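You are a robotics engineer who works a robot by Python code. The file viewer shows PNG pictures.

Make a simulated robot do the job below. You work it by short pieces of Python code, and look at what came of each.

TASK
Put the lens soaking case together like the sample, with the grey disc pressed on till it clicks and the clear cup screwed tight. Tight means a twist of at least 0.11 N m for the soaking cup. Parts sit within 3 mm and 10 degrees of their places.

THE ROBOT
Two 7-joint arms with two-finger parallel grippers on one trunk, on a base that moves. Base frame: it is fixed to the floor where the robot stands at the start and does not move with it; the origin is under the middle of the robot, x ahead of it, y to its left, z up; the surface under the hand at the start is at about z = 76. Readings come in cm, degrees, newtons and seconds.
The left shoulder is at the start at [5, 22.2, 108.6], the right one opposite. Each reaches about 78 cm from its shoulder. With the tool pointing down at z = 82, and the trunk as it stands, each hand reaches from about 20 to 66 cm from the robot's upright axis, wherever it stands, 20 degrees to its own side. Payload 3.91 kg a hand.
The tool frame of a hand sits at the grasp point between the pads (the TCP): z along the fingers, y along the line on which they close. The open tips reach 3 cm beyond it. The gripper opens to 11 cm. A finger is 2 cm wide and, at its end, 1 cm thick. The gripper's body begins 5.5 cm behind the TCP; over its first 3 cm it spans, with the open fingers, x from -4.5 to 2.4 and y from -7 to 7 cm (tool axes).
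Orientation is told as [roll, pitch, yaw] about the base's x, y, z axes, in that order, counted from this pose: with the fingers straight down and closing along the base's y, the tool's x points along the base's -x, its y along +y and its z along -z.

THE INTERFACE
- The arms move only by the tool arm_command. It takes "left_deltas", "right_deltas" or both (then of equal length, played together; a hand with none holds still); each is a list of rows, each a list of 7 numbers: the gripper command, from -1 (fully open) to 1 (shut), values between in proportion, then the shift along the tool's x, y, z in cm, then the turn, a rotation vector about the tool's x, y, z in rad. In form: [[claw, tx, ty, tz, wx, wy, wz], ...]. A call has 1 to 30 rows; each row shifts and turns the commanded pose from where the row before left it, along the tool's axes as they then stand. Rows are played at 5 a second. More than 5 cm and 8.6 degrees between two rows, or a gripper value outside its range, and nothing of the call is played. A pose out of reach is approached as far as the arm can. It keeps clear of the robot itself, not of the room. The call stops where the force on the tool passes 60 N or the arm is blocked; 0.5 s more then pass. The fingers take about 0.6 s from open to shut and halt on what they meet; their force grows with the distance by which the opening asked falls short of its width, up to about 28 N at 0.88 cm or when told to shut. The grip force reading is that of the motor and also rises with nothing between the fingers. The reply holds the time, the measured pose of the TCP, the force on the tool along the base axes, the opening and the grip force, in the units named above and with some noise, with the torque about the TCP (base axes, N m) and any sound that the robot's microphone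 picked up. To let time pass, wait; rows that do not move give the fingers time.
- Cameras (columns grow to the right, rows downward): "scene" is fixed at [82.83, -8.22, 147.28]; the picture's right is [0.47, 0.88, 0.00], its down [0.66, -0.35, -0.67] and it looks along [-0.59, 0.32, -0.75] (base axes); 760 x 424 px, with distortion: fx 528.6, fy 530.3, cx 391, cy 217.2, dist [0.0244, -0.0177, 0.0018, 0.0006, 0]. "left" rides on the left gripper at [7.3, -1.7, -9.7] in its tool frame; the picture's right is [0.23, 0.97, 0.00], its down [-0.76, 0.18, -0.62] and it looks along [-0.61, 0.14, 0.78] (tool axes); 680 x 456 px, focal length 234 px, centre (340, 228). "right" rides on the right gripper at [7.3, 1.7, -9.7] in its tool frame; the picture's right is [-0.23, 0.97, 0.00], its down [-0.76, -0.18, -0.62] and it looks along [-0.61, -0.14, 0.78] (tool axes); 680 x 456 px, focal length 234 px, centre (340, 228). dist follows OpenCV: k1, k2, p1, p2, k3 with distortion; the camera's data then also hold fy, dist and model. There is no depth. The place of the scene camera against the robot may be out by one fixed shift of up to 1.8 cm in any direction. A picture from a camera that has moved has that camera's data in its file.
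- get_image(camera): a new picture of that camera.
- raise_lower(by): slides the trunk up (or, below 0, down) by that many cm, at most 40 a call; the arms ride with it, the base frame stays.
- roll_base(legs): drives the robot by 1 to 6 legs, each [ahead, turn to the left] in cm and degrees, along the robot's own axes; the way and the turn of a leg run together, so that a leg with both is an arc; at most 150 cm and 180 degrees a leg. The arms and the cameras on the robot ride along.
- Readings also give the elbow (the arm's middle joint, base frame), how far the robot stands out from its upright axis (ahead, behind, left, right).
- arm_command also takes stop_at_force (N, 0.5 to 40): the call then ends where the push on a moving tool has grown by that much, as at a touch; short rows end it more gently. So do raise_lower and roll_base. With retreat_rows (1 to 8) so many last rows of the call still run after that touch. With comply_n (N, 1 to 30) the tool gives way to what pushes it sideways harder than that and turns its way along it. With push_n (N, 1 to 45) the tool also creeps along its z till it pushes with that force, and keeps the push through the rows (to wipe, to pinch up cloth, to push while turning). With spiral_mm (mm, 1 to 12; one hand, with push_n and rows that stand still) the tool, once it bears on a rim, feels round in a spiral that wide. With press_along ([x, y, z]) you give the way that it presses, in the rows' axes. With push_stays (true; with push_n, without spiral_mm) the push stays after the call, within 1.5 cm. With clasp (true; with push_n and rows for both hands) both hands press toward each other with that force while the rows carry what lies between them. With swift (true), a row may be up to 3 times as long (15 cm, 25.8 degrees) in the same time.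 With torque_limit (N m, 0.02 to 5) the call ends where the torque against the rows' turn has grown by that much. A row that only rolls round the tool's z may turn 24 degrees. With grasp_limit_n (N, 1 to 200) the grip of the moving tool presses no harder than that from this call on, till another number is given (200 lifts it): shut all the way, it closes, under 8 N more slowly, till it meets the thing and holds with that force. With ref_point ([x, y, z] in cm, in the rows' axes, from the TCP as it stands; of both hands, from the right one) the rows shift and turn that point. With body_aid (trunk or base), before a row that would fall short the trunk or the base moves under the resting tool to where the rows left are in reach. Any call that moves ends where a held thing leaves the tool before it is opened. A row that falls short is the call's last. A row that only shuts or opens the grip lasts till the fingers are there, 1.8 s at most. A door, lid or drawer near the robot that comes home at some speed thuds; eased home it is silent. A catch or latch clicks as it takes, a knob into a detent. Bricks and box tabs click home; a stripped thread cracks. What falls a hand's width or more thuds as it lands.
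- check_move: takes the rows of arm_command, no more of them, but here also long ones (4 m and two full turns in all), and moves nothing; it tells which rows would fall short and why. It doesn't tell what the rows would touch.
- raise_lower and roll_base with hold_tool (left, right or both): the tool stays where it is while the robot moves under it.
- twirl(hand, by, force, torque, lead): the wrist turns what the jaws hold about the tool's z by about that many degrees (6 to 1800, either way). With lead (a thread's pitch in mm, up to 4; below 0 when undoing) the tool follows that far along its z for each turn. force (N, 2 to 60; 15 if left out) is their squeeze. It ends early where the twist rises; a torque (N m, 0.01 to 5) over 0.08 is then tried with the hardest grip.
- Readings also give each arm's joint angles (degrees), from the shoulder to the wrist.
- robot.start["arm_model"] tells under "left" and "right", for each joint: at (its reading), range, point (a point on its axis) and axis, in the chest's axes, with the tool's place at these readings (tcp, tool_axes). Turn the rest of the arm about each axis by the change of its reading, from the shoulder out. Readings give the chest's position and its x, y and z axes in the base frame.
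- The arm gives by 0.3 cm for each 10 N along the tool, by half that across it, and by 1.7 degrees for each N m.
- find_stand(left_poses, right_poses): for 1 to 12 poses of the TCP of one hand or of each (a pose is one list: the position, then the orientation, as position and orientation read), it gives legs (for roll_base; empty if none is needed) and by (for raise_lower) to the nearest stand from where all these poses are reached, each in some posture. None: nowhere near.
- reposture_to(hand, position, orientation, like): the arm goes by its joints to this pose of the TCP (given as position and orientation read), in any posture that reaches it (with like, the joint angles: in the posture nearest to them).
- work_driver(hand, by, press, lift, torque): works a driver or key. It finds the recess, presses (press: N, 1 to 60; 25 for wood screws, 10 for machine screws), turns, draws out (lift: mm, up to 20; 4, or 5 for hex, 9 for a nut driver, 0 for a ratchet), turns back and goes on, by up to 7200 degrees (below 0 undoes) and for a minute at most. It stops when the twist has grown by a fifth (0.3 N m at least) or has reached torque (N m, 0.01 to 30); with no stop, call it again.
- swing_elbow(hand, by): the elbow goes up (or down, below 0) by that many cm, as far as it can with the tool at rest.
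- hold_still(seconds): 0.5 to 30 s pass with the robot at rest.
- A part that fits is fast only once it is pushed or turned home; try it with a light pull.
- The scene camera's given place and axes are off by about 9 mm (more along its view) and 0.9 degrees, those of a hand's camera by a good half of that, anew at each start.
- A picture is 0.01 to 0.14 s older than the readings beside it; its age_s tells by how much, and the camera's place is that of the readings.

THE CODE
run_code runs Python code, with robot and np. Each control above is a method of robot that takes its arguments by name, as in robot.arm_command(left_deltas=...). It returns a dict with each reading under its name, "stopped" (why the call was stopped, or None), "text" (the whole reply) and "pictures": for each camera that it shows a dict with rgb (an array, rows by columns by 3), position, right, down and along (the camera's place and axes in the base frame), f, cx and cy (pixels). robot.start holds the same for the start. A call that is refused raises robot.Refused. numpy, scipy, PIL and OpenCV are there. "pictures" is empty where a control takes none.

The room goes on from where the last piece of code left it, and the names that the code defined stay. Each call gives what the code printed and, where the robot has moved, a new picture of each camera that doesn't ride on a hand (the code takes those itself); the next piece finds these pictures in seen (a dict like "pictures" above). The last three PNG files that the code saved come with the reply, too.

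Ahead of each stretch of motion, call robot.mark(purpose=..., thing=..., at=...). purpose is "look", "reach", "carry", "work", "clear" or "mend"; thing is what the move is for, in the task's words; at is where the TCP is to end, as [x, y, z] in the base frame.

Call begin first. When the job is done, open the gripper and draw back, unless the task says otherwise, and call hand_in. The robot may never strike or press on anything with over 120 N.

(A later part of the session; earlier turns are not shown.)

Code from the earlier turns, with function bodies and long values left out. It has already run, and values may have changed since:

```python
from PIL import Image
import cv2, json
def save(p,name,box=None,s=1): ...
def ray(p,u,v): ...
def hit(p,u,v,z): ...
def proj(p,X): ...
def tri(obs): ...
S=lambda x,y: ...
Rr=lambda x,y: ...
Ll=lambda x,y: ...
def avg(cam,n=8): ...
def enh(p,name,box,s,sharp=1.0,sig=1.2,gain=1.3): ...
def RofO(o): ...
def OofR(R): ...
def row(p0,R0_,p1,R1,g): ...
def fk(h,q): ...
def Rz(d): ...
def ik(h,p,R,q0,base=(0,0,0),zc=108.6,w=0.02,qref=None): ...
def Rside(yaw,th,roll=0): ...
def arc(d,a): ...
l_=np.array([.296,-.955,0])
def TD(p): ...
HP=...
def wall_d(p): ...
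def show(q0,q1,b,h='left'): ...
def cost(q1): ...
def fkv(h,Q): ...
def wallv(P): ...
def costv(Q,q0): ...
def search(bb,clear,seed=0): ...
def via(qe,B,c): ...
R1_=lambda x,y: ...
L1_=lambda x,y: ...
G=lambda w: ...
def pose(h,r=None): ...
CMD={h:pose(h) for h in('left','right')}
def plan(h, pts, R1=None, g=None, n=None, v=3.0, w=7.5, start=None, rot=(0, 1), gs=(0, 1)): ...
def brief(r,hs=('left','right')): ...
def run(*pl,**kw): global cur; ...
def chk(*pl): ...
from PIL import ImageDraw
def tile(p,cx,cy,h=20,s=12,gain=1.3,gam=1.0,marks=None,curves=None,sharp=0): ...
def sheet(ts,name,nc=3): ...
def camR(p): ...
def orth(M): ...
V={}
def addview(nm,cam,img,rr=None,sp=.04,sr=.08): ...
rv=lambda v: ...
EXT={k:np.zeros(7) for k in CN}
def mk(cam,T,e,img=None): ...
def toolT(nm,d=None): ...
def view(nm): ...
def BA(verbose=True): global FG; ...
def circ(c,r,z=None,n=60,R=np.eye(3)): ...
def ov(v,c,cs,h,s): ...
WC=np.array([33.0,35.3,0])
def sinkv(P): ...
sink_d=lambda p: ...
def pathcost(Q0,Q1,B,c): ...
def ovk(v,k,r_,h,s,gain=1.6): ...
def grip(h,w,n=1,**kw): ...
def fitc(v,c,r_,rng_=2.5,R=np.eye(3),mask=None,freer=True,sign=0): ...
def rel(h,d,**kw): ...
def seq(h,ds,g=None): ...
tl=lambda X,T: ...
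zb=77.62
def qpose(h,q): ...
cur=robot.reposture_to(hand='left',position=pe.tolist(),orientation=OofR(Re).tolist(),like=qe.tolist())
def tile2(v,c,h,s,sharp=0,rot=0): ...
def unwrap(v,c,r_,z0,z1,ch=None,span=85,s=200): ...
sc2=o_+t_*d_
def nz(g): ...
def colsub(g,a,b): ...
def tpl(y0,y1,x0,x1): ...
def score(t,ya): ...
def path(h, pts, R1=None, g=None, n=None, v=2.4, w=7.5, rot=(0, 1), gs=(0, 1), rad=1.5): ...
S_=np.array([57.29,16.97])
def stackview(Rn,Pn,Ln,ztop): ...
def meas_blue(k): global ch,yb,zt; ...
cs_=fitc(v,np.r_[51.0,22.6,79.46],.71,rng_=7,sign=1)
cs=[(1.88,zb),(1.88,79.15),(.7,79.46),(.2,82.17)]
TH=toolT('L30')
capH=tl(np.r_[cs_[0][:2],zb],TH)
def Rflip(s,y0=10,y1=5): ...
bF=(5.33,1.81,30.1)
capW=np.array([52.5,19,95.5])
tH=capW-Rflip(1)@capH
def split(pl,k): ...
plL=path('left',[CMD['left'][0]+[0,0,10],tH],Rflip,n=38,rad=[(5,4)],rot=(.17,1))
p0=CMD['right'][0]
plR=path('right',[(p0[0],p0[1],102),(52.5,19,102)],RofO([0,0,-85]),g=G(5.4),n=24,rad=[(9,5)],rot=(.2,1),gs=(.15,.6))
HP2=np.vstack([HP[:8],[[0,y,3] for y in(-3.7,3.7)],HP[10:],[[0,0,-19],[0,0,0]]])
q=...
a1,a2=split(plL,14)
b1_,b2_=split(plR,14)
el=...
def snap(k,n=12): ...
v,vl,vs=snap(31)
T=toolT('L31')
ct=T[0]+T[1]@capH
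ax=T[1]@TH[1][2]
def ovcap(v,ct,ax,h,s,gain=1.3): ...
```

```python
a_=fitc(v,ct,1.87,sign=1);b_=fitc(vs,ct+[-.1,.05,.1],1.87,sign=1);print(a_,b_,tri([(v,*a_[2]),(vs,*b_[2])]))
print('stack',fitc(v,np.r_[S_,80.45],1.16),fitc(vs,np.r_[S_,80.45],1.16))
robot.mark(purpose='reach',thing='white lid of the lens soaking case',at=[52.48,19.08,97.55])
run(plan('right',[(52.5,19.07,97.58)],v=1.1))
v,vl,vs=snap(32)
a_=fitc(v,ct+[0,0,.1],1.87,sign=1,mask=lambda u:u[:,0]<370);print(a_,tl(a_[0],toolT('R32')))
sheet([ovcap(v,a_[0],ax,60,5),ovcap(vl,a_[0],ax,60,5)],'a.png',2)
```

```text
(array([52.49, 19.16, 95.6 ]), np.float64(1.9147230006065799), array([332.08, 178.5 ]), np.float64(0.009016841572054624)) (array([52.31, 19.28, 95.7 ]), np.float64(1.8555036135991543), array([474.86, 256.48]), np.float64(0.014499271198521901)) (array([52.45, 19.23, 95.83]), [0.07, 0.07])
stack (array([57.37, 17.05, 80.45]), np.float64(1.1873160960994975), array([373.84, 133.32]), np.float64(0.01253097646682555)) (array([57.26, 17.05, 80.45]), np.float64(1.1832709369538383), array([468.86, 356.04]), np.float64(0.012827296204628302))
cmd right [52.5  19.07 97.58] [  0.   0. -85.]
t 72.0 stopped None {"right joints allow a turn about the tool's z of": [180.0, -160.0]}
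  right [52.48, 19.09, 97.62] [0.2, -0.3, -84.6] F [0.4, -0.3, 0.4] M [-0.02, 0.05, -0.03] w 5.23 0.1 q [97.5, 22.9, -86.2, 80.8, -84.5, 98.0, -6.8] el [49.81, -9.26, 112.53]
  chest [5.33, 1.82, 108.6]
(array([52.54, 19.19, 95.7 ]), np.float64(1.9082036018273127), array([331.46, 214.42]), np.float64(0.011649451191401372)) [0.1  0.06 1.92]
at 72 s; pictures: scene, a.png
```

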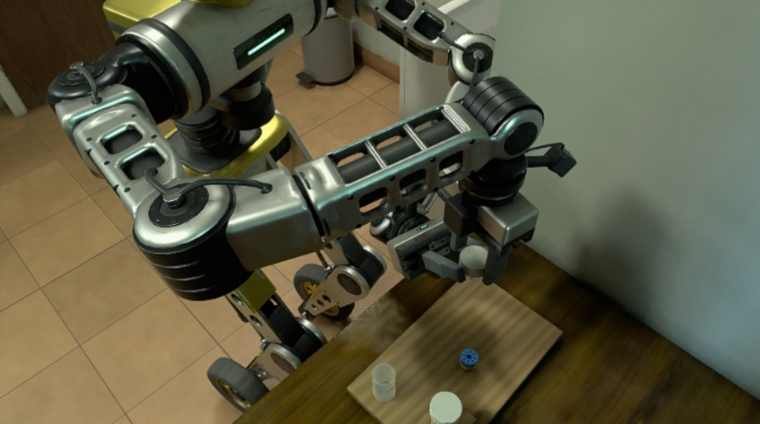

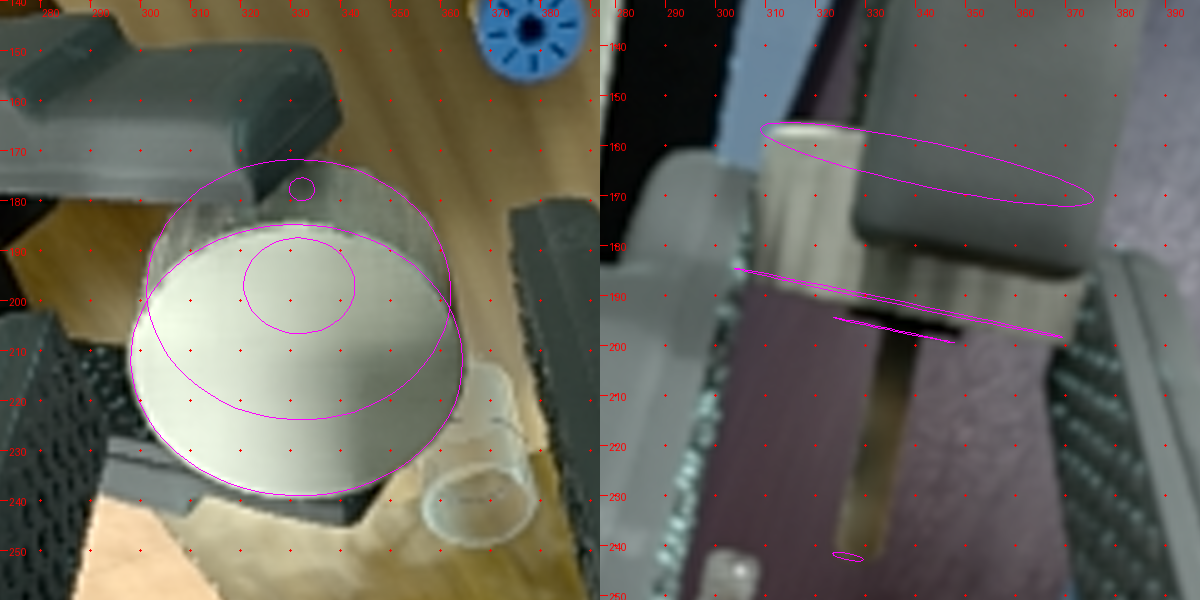

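```python
pl=seq('right',[(.03,.09,0),(0,0,0)]);pl['rows'][0][0]=G(4.7);pl['rows'][1][0]=1;pl['g']=1
run(pl,grasp_limit_n=200);brief(cur,['left'])
if 3.4<cur['right_gripper_width']<3.95:
    robot.mark(purpose='clear',thing='white lid of the lens soaking case',at=list(CMD['left'][0]))
    grip('left',5.6);brief(cur,['right'])
v,vl,vs=snap(33,16)
a_=fitc(v,ct+[0,.1,.08],1.89,sign=1,mask=lambda u:u[:,0]<358);print(a_,tl(a_[0],toolT('R33')))
sheet([ovcap(v,a_[0],ax,60,5),ovcap(vl,a_[0],ax,60,5),ovcap(vs,a_[0],ax,30,10)],'a.png',2)
```

```text
cmd right [52.53 19.16 97.58] [  0.   0. -85.]
t 73.4 stopped None {"right joints allow a turn about the tool's z of": [180.0, -160.0]}
  right [52.58, 19.09, 97.55] [-0.1, 0.0, -84.7] F [-0.9, -0.2, 0.3] M [-0.02, -0.03, 0.04] w 3.66 28.0 q [97.4, 22.9, -86.0, 80.5, -84.3, 98.0, -6.9] el [49.91, -9.26, 112.33]
  chest [5.33, 1.81, 108.6]
t 73.4 stopped None {"right joints allow a turn about the tool's z of": [180.0, -160.0]}
  left [50.58, 18.91, 92.96] [179.6, 60.0, 4.6] F [1.1, 0.0, -0.2] M [0.01, 0.0, -0.07] w 3.73 16.0 q [74.4, 4.6, -122.9, 90.3, -53.9, -91.9, -52.5] el [22.77, 38.19, 99.59]
  chest [5.33, 1.81, 108.6]
cmd left [50.56 18.87 92.89] [180.  60.   5.]
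t 74.0 stopped None {'left_mean force': [0.41, 0.2, -0.13], 'right_mean force': [0.2, -0.22, -0.03], "left joints allow a turn about the tool's z of": [130.0, -230.0]}
  left [50.58, 18.9, 92.97] [179.7, 59.9, 4.7] F [0.6, -0.9, -0.4] M [0.02, 0.0, 0.0] w 5.63 0.0 q [74.4, 4.6, -122.9, 90.3, -54.0, -91.9, -52.4] el [22.77, 38.19, 99.59]
  chest [5.33, 1.81, 108.6]
t 74.0 stopped None {'left_mean force': [0.41, 0.2, -0.13], 'right_mean force': [0.2, -0.22, -0.03], "left joints allow a turn about the tool's z of": [130.0, -230.0]}
  right [52.6, 19.08, 97.54] [-0.1, -0.1, -84.8] F [0.2, -0.4, 0.3] M [0.01, 0.0, 0.0] w 3.66 27.6 q [97.4, 22.9, -86.1, 80.5, -84.4, 98.0, -6.8] el [49.91, -9.26, 112.33]
  chest [5.33, 1.81, 108.6]
(array([52.61, 19.11, 95.68]), np.float64(1.9192860885369487), array([330.99, 216.17]), np.float64(0.007684350324489886)) [0.03 0.02 1.86]
at 74 s; pictures: scene, a.png
```

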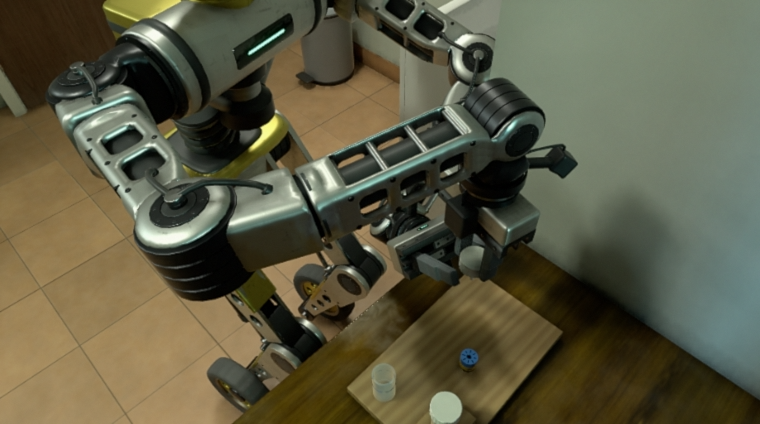

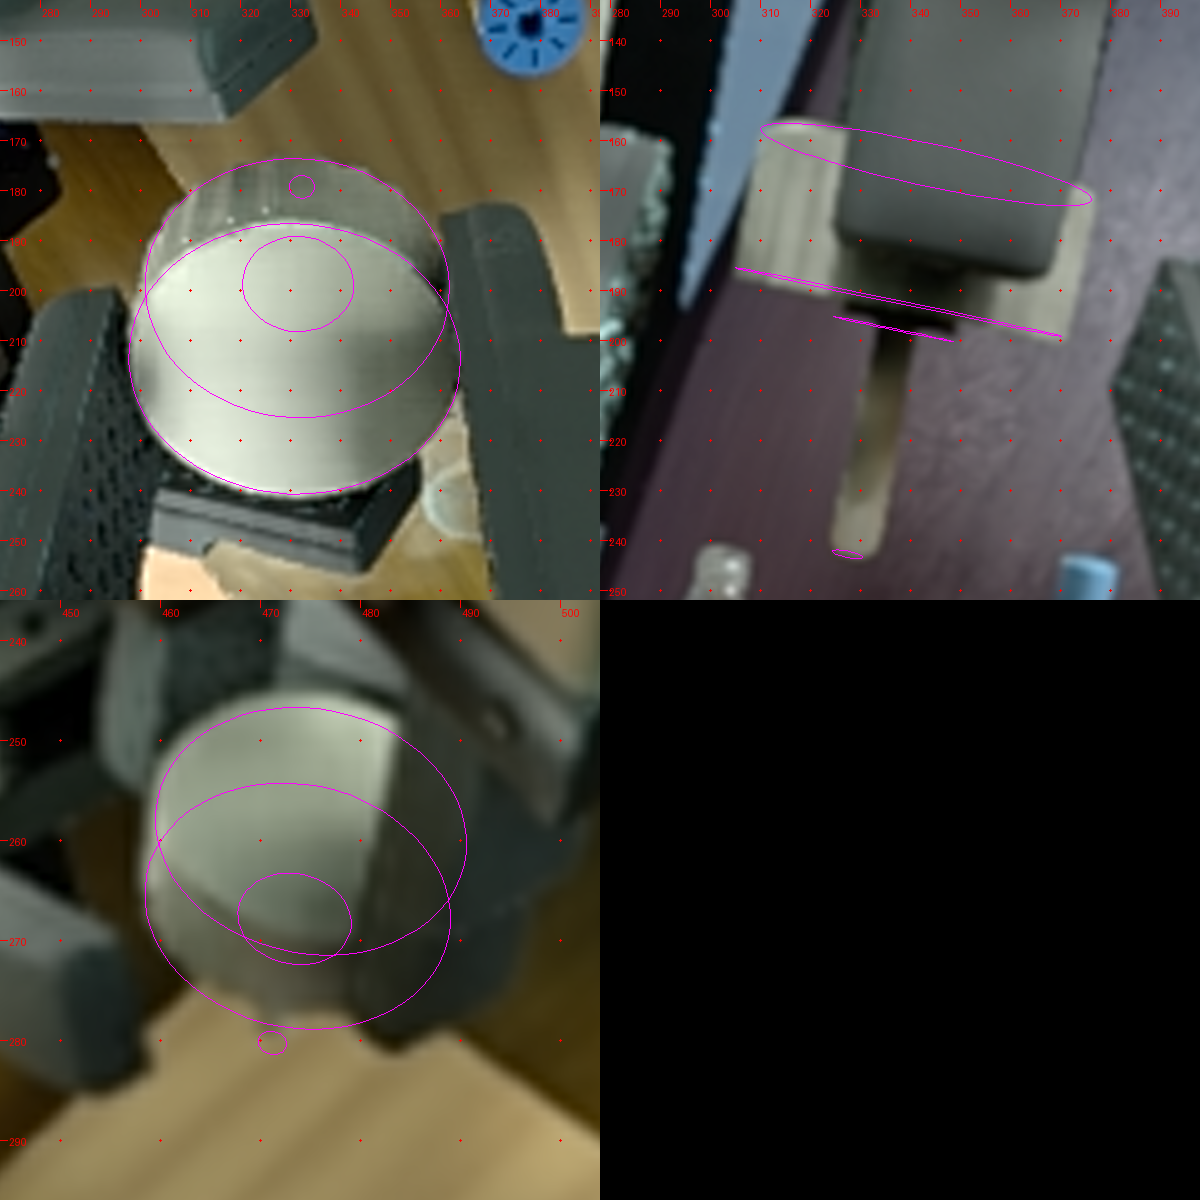

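```python
capR=tl(a_[0],toolT('R33'));uvcap=a_[2]
cs=[fitc(view(k),np.r_[55.07,5.05,82.65],1.5,rng_=2) for k in('R31','R32','R20','P31')];print(cs)
cupxy=np.array([55.06,5.05]);S_=np.array([57.31,17.02])
ψ=2;θ=22;dψ=Rz(ψ)[:,0];tCup=np.r_[cupxy,zb+2.3]-2.1*dψ;pre=tCup-4.5*dψ+[0,0,2.6]
p0,R0_=CMD['left']
plL=path('left',[p0-4.5*R0_[:,2],(46.5,8.5,88.5),pre],lambda s:Rside(5+(ψ-5)*s,-30+(θ+30)*s,180*(1-s)),g=G(5.0),n=36,rad=[(2,3),(4,4)],rot=(.17,1),gs=(.4,.8))
p0=CMD['right'][0]
plR=path('right',[p0+[4.7,.3,0],np.r_[S_,92],np.r_[S_,87.6]],RofO([0,0,-85]),n=22,rad=[(1.5,2),(2,2)])
plR['rows']+=[[plR['g'],0,0,0,0,0,0]]*14;plR['tr']+=[plR['tr'][-1]]*14
q=np.array(cur['left_joint angles'])
print('max turn',max(np.degrees(np.linalg.norm(x[4:])) for x in plL['rows']))
for i,(p,R) in enumerate(plL['tr']):
    q,e,pts=ik('left',p,R,q,bF);hp=p+HP2@R.T;hr=plR['tr'][i][0]+np.vstack([HP2,[0,0,6.4]])@plR['tr'][i][1].T
    if i%3==2: print(i,p.round(1),plR['tr'][i][0].round(1),q.round(0),round(e,2),'minz',hp[:,2].round(0).min(),'wall %.1f el %.1f sink %.1f'%(wallv(hp).min(),wallv(pts[3]),sinkv(pts[3])),'hands %.1f'%np.linalg.norm(hp[:,None]-hr,axis=2).min(),'wrist',TD(pts[5]).round(0))
print(ik('left',tCup,Rside(ψ,θ),q,bF)[:2])
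chk(split(plL,30)[0],split(plR,30)[0])
```

```text
[(array([55.24,  4.95, 82.65]), np.float64(1.5739481725432682), array([365.1, 221.6]), np.float64(0.01752610333819149)), (array([55.21,  4.88, 82.65]), np.float64(1.5552988117756652), array([367.74, 241.24]), np.float64(0.01833604103386388)), (array([55.01,  5.01, 82.65]), np.float64(1.4744208108745966), array([135.87, 325.17]), np.float64(0.053933373037300614)), (array([55.05,  5.04, 82.65]), np.float64(1.552070489777695), array([383.1 , 373.91]), np.float64(0.013941718910024714))]
max turn 7.894674737078192
2 [50.2 18.8 92.7] [53.4 19.2 97.6] [  74.    5. -123.   91.  -54.  -92.  -53.] 0.0 minz 83.0 wall 11.9 el 9.0 sink 23.6 hands 2.0 wrist [-5. 17. 83.]
5 [49.  18.7 92. ] [55.7 19.4 97.6] [  73.    5. -124.   92.  -55.  -94.  -54.] 0.0 minz 82.0 wall 11.6 el 9.2 sink 23.1 hands 3.8 wrist [-6. 17. 82.]
8 [47.3 18.2 90.9] [57.2 18.8 96.2] [  71.    6. -125.   95.  -57.  -96.  -52.] 0.0 minz 82.0 wall 11.6 el 9.6 sink 22.4 hands 5.1 wrist [-8. 17. 82.]
11 [46.7 16.3 90.2] [57.3 17.9 93.9] [  68.    7. -121.   99.  -54.  -91.  -36.] 0.01 minz 82.0 wall 13.1 el 10.3 sink 21.2 hands 4.6 wrist [-10.  18.  83.]
14 [46.6 14.2 89.7] [57.3 17.1 91.5] [  64.    7. -115.  102.  -51.  -87.  -20.] 0.01 minz 80.0 wall 14.5 el 11.1 sink 20.6 hands 3.6 wrist [-11.  20.  85.]
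17 [46.6 12.  89.2] [57.3 17.  89.1] [  60.    7. -109.  104.  -47.  -82.   -5.] 0.0 minz 80.0 wall 14.7 el 12.0 sink 20.3 hands 3.6 wrist [-12.  22.  86.]
20 [46.7 10.  88.5] [57.3 17.  87.7] [  54.    5. -102.  105.  -42.  -79.    9.] 0.0 minz 81.0 wall 16.2 el 13.3 sink 20.6 hands 3.8 wrist [-13.  24.  88.]
23 [46.9  8.2 87.3] [57.3 17.  87.6] [ 48.   3. -96. 104. -38. -75.  23.] 0.01 minz 80.0 wall 19.0 el 14.9 sink 21.6 hands 4.8 wrist [-13.  25.  89.]
26 [47.4  6.8 85.7] [57.3 17.  87.6] [ 41.   0. -90. 102. -34. -72.  36.] 0.01 minz 80.0 wall 22.6 el 16.9 sink 23.2 hands 7.0 wrist [-13.  27.  89.]
29 [48.   5.7 84. ] [57.3 17.  87.6] [ 35.  -3. -83.  99. -31. -69.  49.] 0.0 minz 78.0 wall 23.1 el 19.1 sink 25.3 hands 7.8 wrist [-12.  28.  89.]
32 [48.3  5.  82.9] [57.3 17.  87.6] [ 31.  -5. -79.  97. -29. -68.  57.] 0.0 minz 77.0 wall 24.0 el 20.6 sink 26.9 hands 8.6 wrist [-11.  29.  90.]
35 [48.5  4.8 82.5] [57.3 17.  87.6] [ 29.  -6. -77.  96. -28. -67.  60.] 0.0 minz 77.0 wall 24.4 el 21.1 sink 27.5 hands 9.0 wrist [-11.  29.  90.]
(array([ 32.08,  -9.96, -75.84,  82.16, -28.32, -58.72,  63.74]), np.float64(0.02837209130354531))
every row is in reach
at 74 s; pictures: scene
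```

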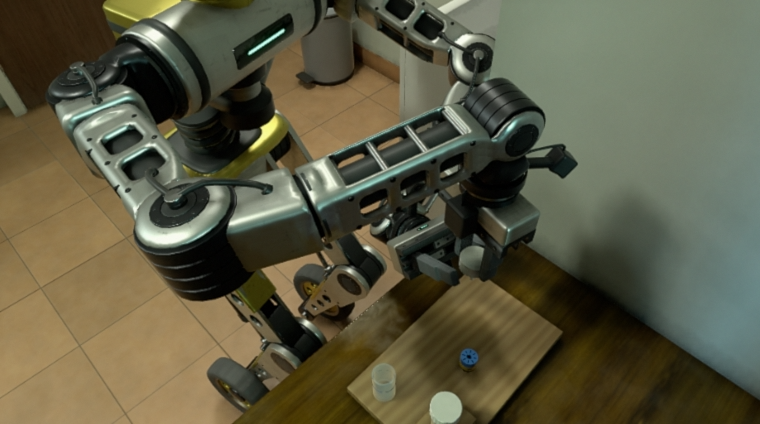

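```python
plR=path('right',[p0+[4.7,.3,0],np.r_[S_,92],np.r_[S_,87.5]],RofO([0,0,-85]),n=30,rad=[(1.5,2),(2,2)])
plR['rows']+=[[plR['g'],0,0,0,0,0,0]]*6;plR['tr']+=[plR['tr'][-1]]*6
robot.mark(purpose='carry',thing='white lid of the lens soaking case',at=[S_[0],S_[1],87.5])
a1,a2=split(plL,8);b1_,b2_=split(plR,8)
run(a1,b1_)
el=np.array(cur['left_elbow']);print('elbow sink',sinkv(el),'wall',wallv(el))
if not cur['stopped'] and wallv(el)>8.5: run(a2,b2_)
v,vl,vs=snap(34,16)
T=toolT('R34');ct=T[0]+T[1]@capR;ax=T[1][:,2]
cb=fitc(v,np.r_[S_,80.45],1.16,mask=lambda u:u[:,1]<176);print(cb,'tip',ct+4.52*ax)
sheet([tile(v,332,195,50,6,curves=[proj(v,circ(cb[0],cb[1])),proj(v,circ(ct,1.9))]),tile(vl,*proj(vl,np.r_[S_,81])[0],60,5,1.4,.8,marks=proj(vl,[np.r_[S_,80.45],ct+4.52*ax]),sharp=.7),tile(vs,469,350,25,12,1.6,.8,marks=proj(vs,[np.r_[S_,80.45],ct+4.52*ax]),curves=[proj(vs,circ(ct,1.88))])],'a.png',2)
enh(V['L34']['img'],'l.png',(0,0,680,456),2,0.8,1.2,1.4)
```

```text
cmd left [47.84 18.54 91.29] [180.  60.   5.]
cmd right [55.56 19.35 97.58] [  0.   0. -85.]
t 76.0 stopped None {"left joints allow a turn about the tool's z of": [130.0, -230.0], "right joints allow a turn about the tool's z of": [180.0, -150.0]}
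  left [47.79, 18.35, 91.53] [179.6, 59.8, 4.8] F [0.0, 0.9, -0.6] M [-0.01, 0.01, -0.01] w 5.63 0.1 q [69.1, 7.6, -121.2, 93.6, -60.0, -92.7, -56.2] el [21.11, 39.27, 97.13]
  right [55.61, 19.26, 97.63] [-0.1, -0.1, -84.8] F [-0.1, -0.2, -0.1] M [0.0, 0.01, -0.02] w 3.66 27.9 q [97.3, 21.4, -86.5, 72.7, -85.3, 98.0, -13.3] el [49.76, -8.47, 112.73]
  chest [5.35, 1.83, 108.76]
elbow sink 21.284016689151976 wall 10.179829999999999
cmd left [48.46  4.82 82.52] [  0. -68.   2.]
cmd right [57.31 17.02 87.5 ] [  0.   0. -85.]
t 81.9 stopped None {"left joints allow a turn about the tool's z of": [300.0, -10.0], "right joints allow a turn about the tool's z of": [180.0, -150.0]}
  left [48.53, 4.7, 82.78] [-0.3, -68.1, 2.3] F [0.5, 0.0, 0.6] M [0.0, 0.02, 0.05] w 5.02 0.1 q [26.7, -6.8, -75.3, 95.8, -29.8, -66.1, 57.6] el [12.89, 25.44, 82.68]
  right [57.36, 16.97, 87.5] [-0.1, -0.1, -84.8] F [-0.2, -0.2, 0.0] M [0.02, 0.0, 0.01] w 3.66 28.4 q [87.7, 26.2, -90.5, 75.8, -91.6, 88.2, -15.5] el [49.97, -10.86, 107.66]
  chest [5.32, 1.79, 108.69]
(array([57.35, 17.  , 80.45]), np.float64(1.1579833552771732), array([332.  , 175.43]), np.float64(0.007848317949866068)) tip [57.36 16.99 81.12]
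at 82 s; pictures: scene, a.png, l.png
```

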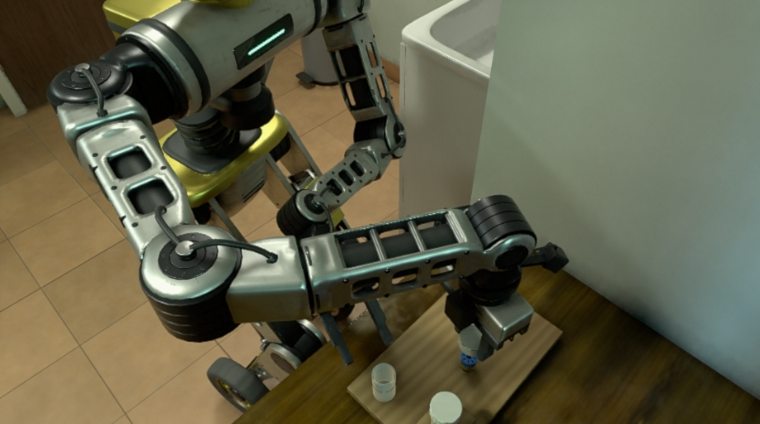

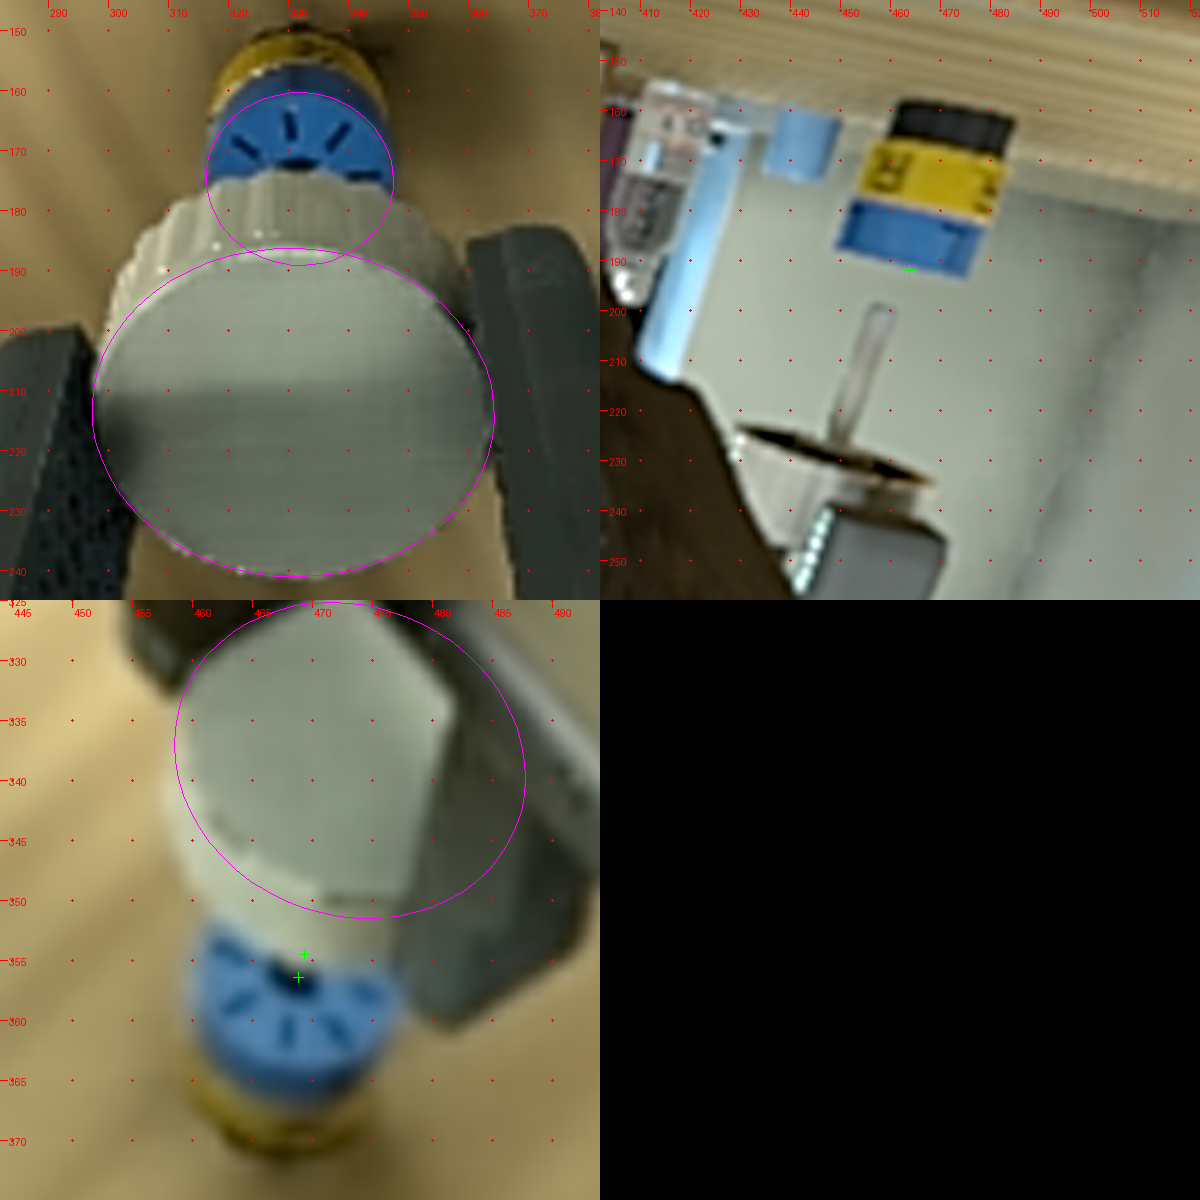

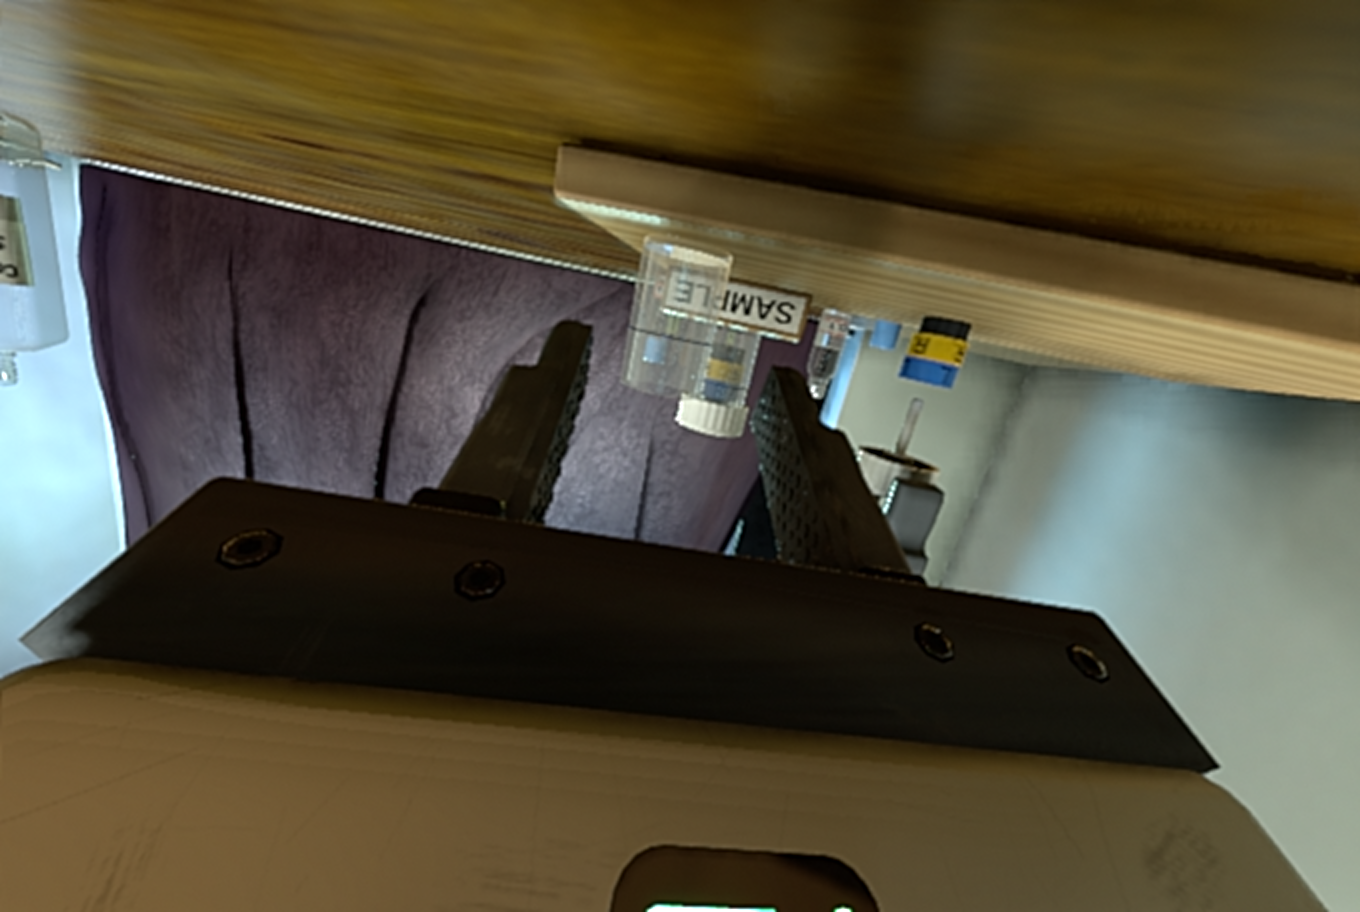

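```python
def rect(v,c,z0,z1,hw=3,s=80):
    d=np.r_[c[:2],0]-np.r_[v['position'][:2],0];d/=np.linalg.norm(d);lat=np.array([d[1],-d[0],0])
    A,Z=np.meshgrid(np.arange(-hw,hw,1/s),np.arange(z1,z0,-1/s));X=np.r_[c[:2],0]+A[...,None]*lat+Z[...,None]*np.array([0,0,1.])
    u=proj(v,X.reshape(-1,3)).reshape(*A.shape,2).astype(np.float32)
    return cv2.remap(v['f32'].astype(np.float32),u[...,0],u[...,1],cv2.INTER_CUBIC),lat
def rimg(o,z1,hw=3,s=80,gain=1.5):
    im=Image.fromarray((np.clip(o*gain/255,0,1)**.8*255).astype(np.uint8));d=ImageDraw.Draw(im)
    for z in np.arange(np.floor(z1),z1-o.shape[0]/s,-1): y=(z1-z)*s;d.line([(0,y),(12,y)],fill='red');d.text((14,y-5),'%d'%z,fill='red');[d.ellipse([(x+hw)*s-1,y-1,(x+hw)*s+1,y+1],fill='red') for x in range(-int(hw),int(hw)+1)]
    return im
def edges(o,z1,za,zb_,r_,hw=3,s=80,w=.4):
    p=o[int((z1-zb_)*s):int((z1-za)*s)].mean(0);g=np.linalg.norm(p[8:]-p[:-8],axis=1);x=(np.arange(len(g))+4)/s-hw
    e=[x[m][g[m].argmax()] for m in(np.abs(x+r_)<min(w,r_),np.abs(x-r_)<min(w,r_))];return round((e[0]+e[1])/2,3),round((e[1]-e[0])/2,3)
o,lat=rect(vl,S_,77,86.5);print(lat)
for nm,a in dict(grey=(77.7,78.1,.95),yel=(78.5,79.1,1.16),blue=(79.5,80.1,1.16),stem=(81.3,81.8,.26),stem2=(82.8,83.4,.26)).items(): print(nm,edges(o,86.5,*a))
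o2,_=rect(vl,sc2,77,86.5);o3,_=rect(vl,cupxy,77,86.5);print('cup',edges(o3,86.5,81,82.2,1.52))
sheet([rimg(o,86.5),rimg(o2,86.5),rimg(o3,86.5)],'a.png')
```

```text
[ 0.58 -0.81  0.  ]
grey (np.float64(0.181), np.float64(0.956))
yel (np.float64(0.194), np.float64(1.069))
blue (np.float64(0.225), np.float64(1.1))
stem (np.float64(0.206), np.float64(0.269))
stem2 (np.float64(0.206), np.float64(0.256))
cup (np.float64(0.125), np.float64(1.45))
at 82 s; pictures: a.png
```

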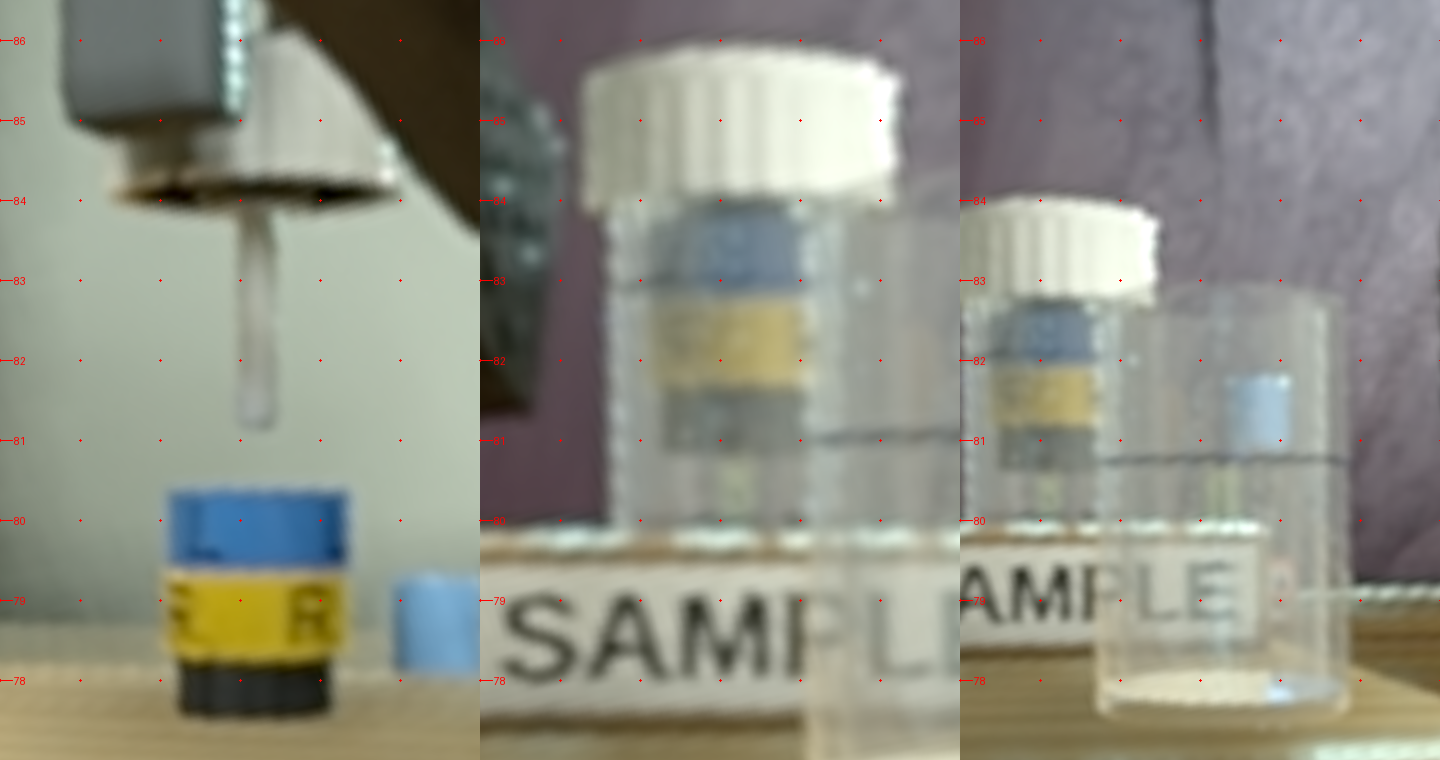

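```python
robot.mark(purpose='work',thing='grey disc',at=[S_[0],S_[1],84.1])
run(seq('right',[(0,0,-.25)]*14),stop_at_force=5)
def side(k,c):
    global v,vl,vs
    v,vl,vs=snap(k,12);o,lat=rect(vl,c,77,86.5)
    sheet([rimg(o,86.5),tile(v,332,200,48,5),tile(vs,*proj(vs,np.r_[c[:2],81])[0],30,8,1.6,.8)],'a.png');return o
o=side(35,S_)
```

```text
cmd right [57.31 17.02 84.  ] [  0.   0. -85.]
t 85.0 stopped None {"right joints allow a turn about the tool's z of": [190.0, -150.0], 'heard': 'snap'}
  right [57.28, 17.06, 84.1] [-0.1, 0.0, -84.8] F [-0.3, -0.5, 5.0] M [-0.05, 0.04, 0.02] w 3.66 28.4 q [84.4, 25.8, -91.8, 74.9, -93.8, 84.7, -15.7] el [50.19, -10.94, 106.02]
  chest [5.29, 1.78, 108.7]
at 85 s; pictures: scene, a.png
```

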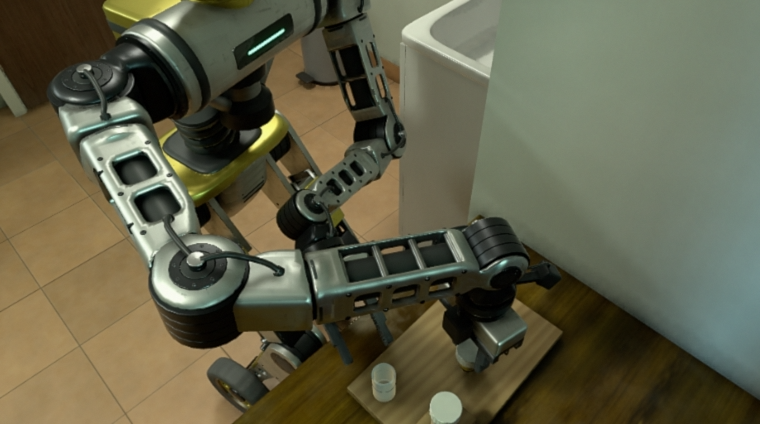

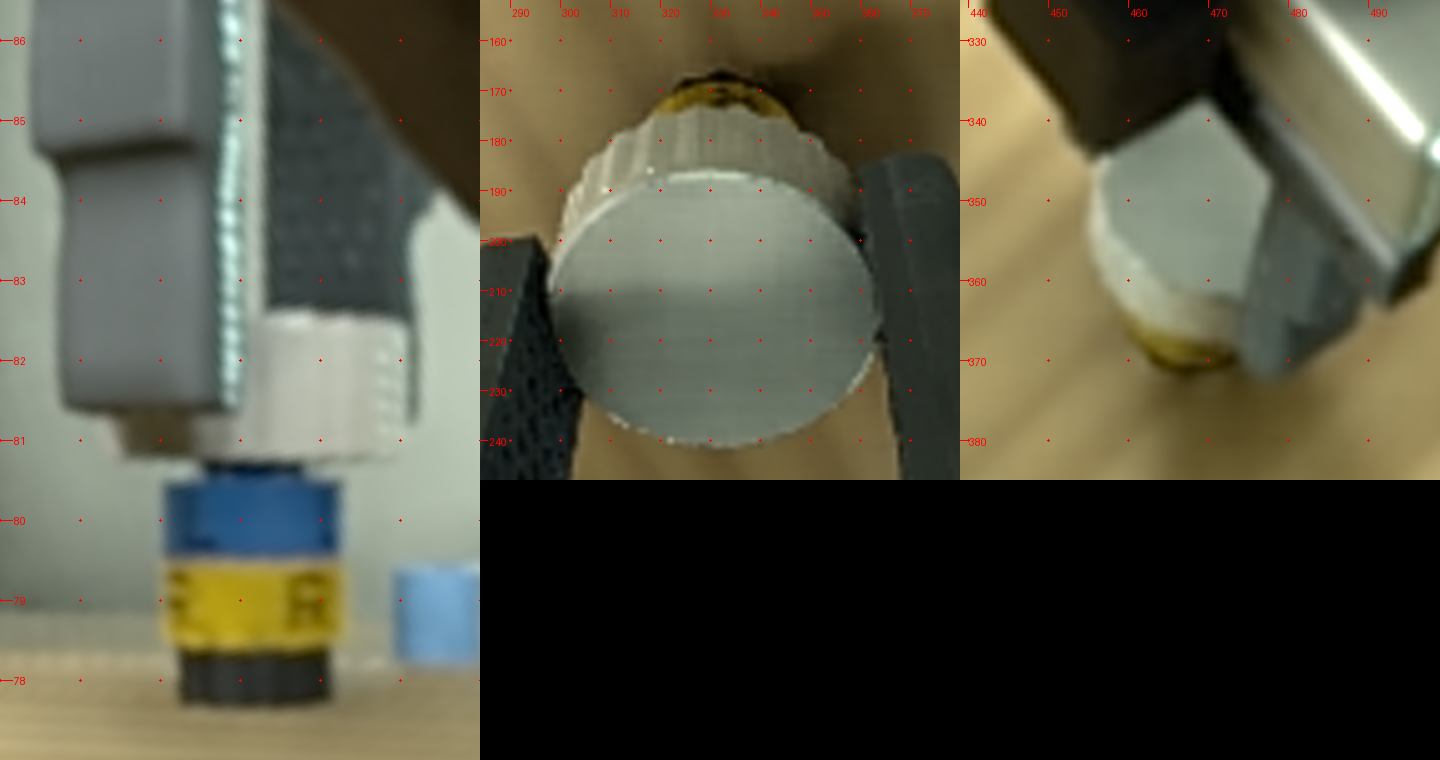

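```python
run(rel('right',(0,0,1.6),n=3))
o=side(36,S_)
```

```text
cmd right [57.31 17.02 85.6 ] [  0.   0. -85.]
t 86.0 stopped None {"right joints allow a turn about the tool's z of": [190.0, -150.0]}
  right [57.17, 16.93, 85.38] [-0.1, -0.1, -84.8] F [0.1, -0.6, 0.3] M [0.01, 0.01, 0.0] w 3.66 27.7 q [85.7, 26.3, -91.2, 76.0, -93.0, 86.2, -15.2] el [50.19, -10.98, 106.58]
  chest [5.32, 1.79, 108.69]
at 86 s; pictures: scene, a.png
```

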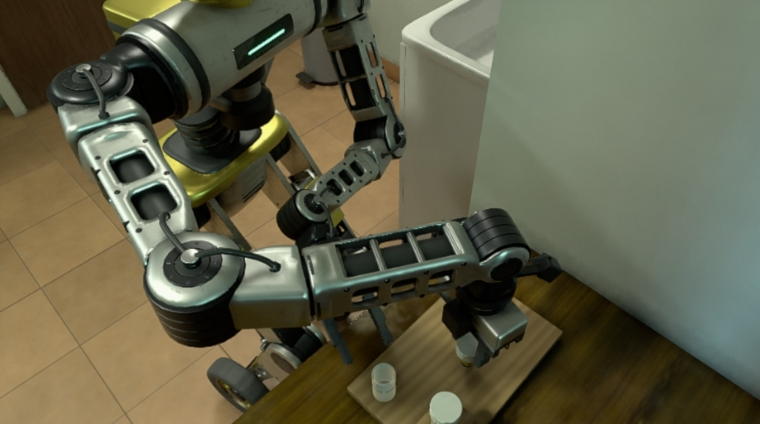

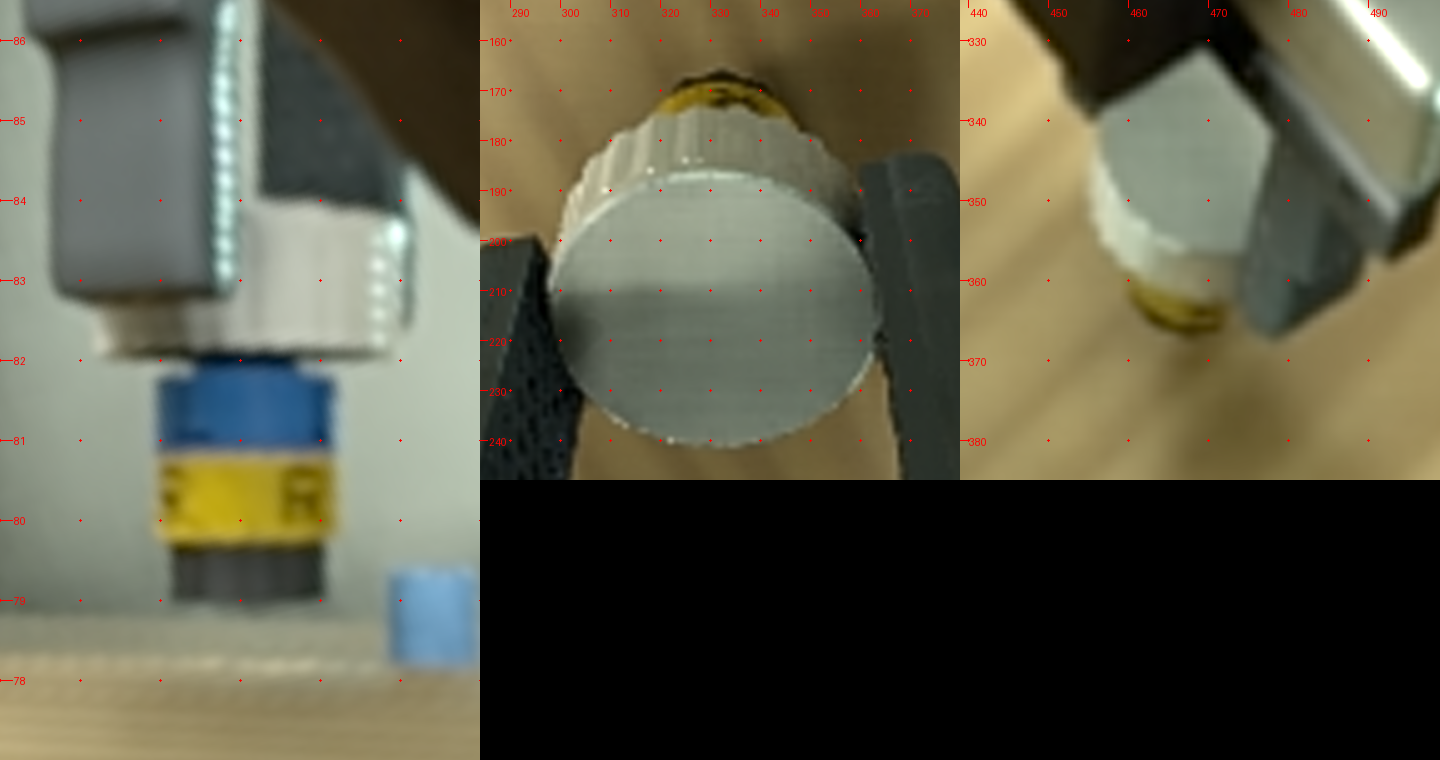

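```python
vv=mk('left',(tCup,Rside(ψ,θ)),EXT['left']);print('lens',TD(vv['position']),[TD(vv['position']+a*vv['right']+b_*vv['down']-.3*vv['along']).round(1) for a in(-1.3,1.3) for b_ in(-1.3,1.3)])
print('edge',[TD(hit(view('R31'),*proj(view('R31'),WC+l_*k+[0,0,76.1])[0],76.1)) for k in(25,)],cur['left_position'])
p0=CMD['right'][0];t=np.r_[cupxy,89.7]
plR=path('right',[(p0[0],p0[1]-2,91),(t[0],t[1]+1,91),t],n=13,rad=[(4,4),(2,1.5)])
plL=plan('left',[tCup-2.2*dψ+[0,0,.6],tCup],n=13)
chk(plL,plR)
assert TD(vv['position'])[0]<-.7
robot.mark(purpose='carry',thing='lid with baskets, into the clear cup',at=[t[0],t[1],85.8])
run(plL,plR)
v,vl,vs=snap(37,16)
o,lat=rect(vl,cupxy,77,86.5);print(lat,'cup',edges(o,86.5,81,82.2,1.52))
cc=fitc(v,np.r_[cupxy,82.65],1.53,mask=lambda u:u[:,1]<180);print(cc)
sheet([rimg(o,86.5),tile(v,332,170,60,6,curves=[proj(v,circ(cc[0],cc[1])),proj(v,circ(cc[0],cc[1],zb))])],'a.png')
enh(V['L37']['img'],'l.png',(0,0,680,456),2,0.8,1.2,1.4)
```

```text
lens [-1.08 33.35 77.33] [array([-1.3, 34.9, 76.3]), array([-1.9, 34.2, 78.8]), array([-0.8, 32.4, 75.8]), array([-1.4, 31.7, 78.2])]
edge [array([-0.  , 24.99, 76.1 ])] [48.54, 4.7, 82.81]
every row is in reach
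cmd left [52.96  4.98 79.92] [  0. -68.   2.]
cmd right [55.06  5.05 89.7 ] [  0.   0. -85.]
t 89.1 stopped None {"left joints allow a turn about the tool's z of": [290.0, 0.0], "right joints allow a turn about the tool's z of": [180.0, -160.0]}
  left [52.99, 4.92, 80.08] [-0.2, -68.2, 2.2] F [0.0, 0.8, 0.2] M [-0.03, -0.01, 0.03] w 5.02 0.1 q [29.5, -10.9, -73.1, 81.9, -30.1, -57.1, 61.1] el [14.82, 24.36, 83.79]
  right [55.04, 4.82, 89.69] [-0.1, -0.1, -84.8] F [0.3, 0.2, 0.6] M [-0.02, 0.02, -0.03] w 3.66 27.9 q [90.2, 50.3, -90.5, 102.8, -89.9, 89.9, -12.6] el [49.29, -23.55, 108.71]
  chest [5.29, 1.93, 108.63]
[ 0.15 -0.99  0.  ] cup (np.float64(-0.019), np.float64(1.456))
(array([55.15,  4.79, 82.65]), np.float64(1.5795067227750452), array([333.59, 175.93]), np.float64(0.01435347729095282))
at 89 s; pictures: scene, a.png, l.png
```

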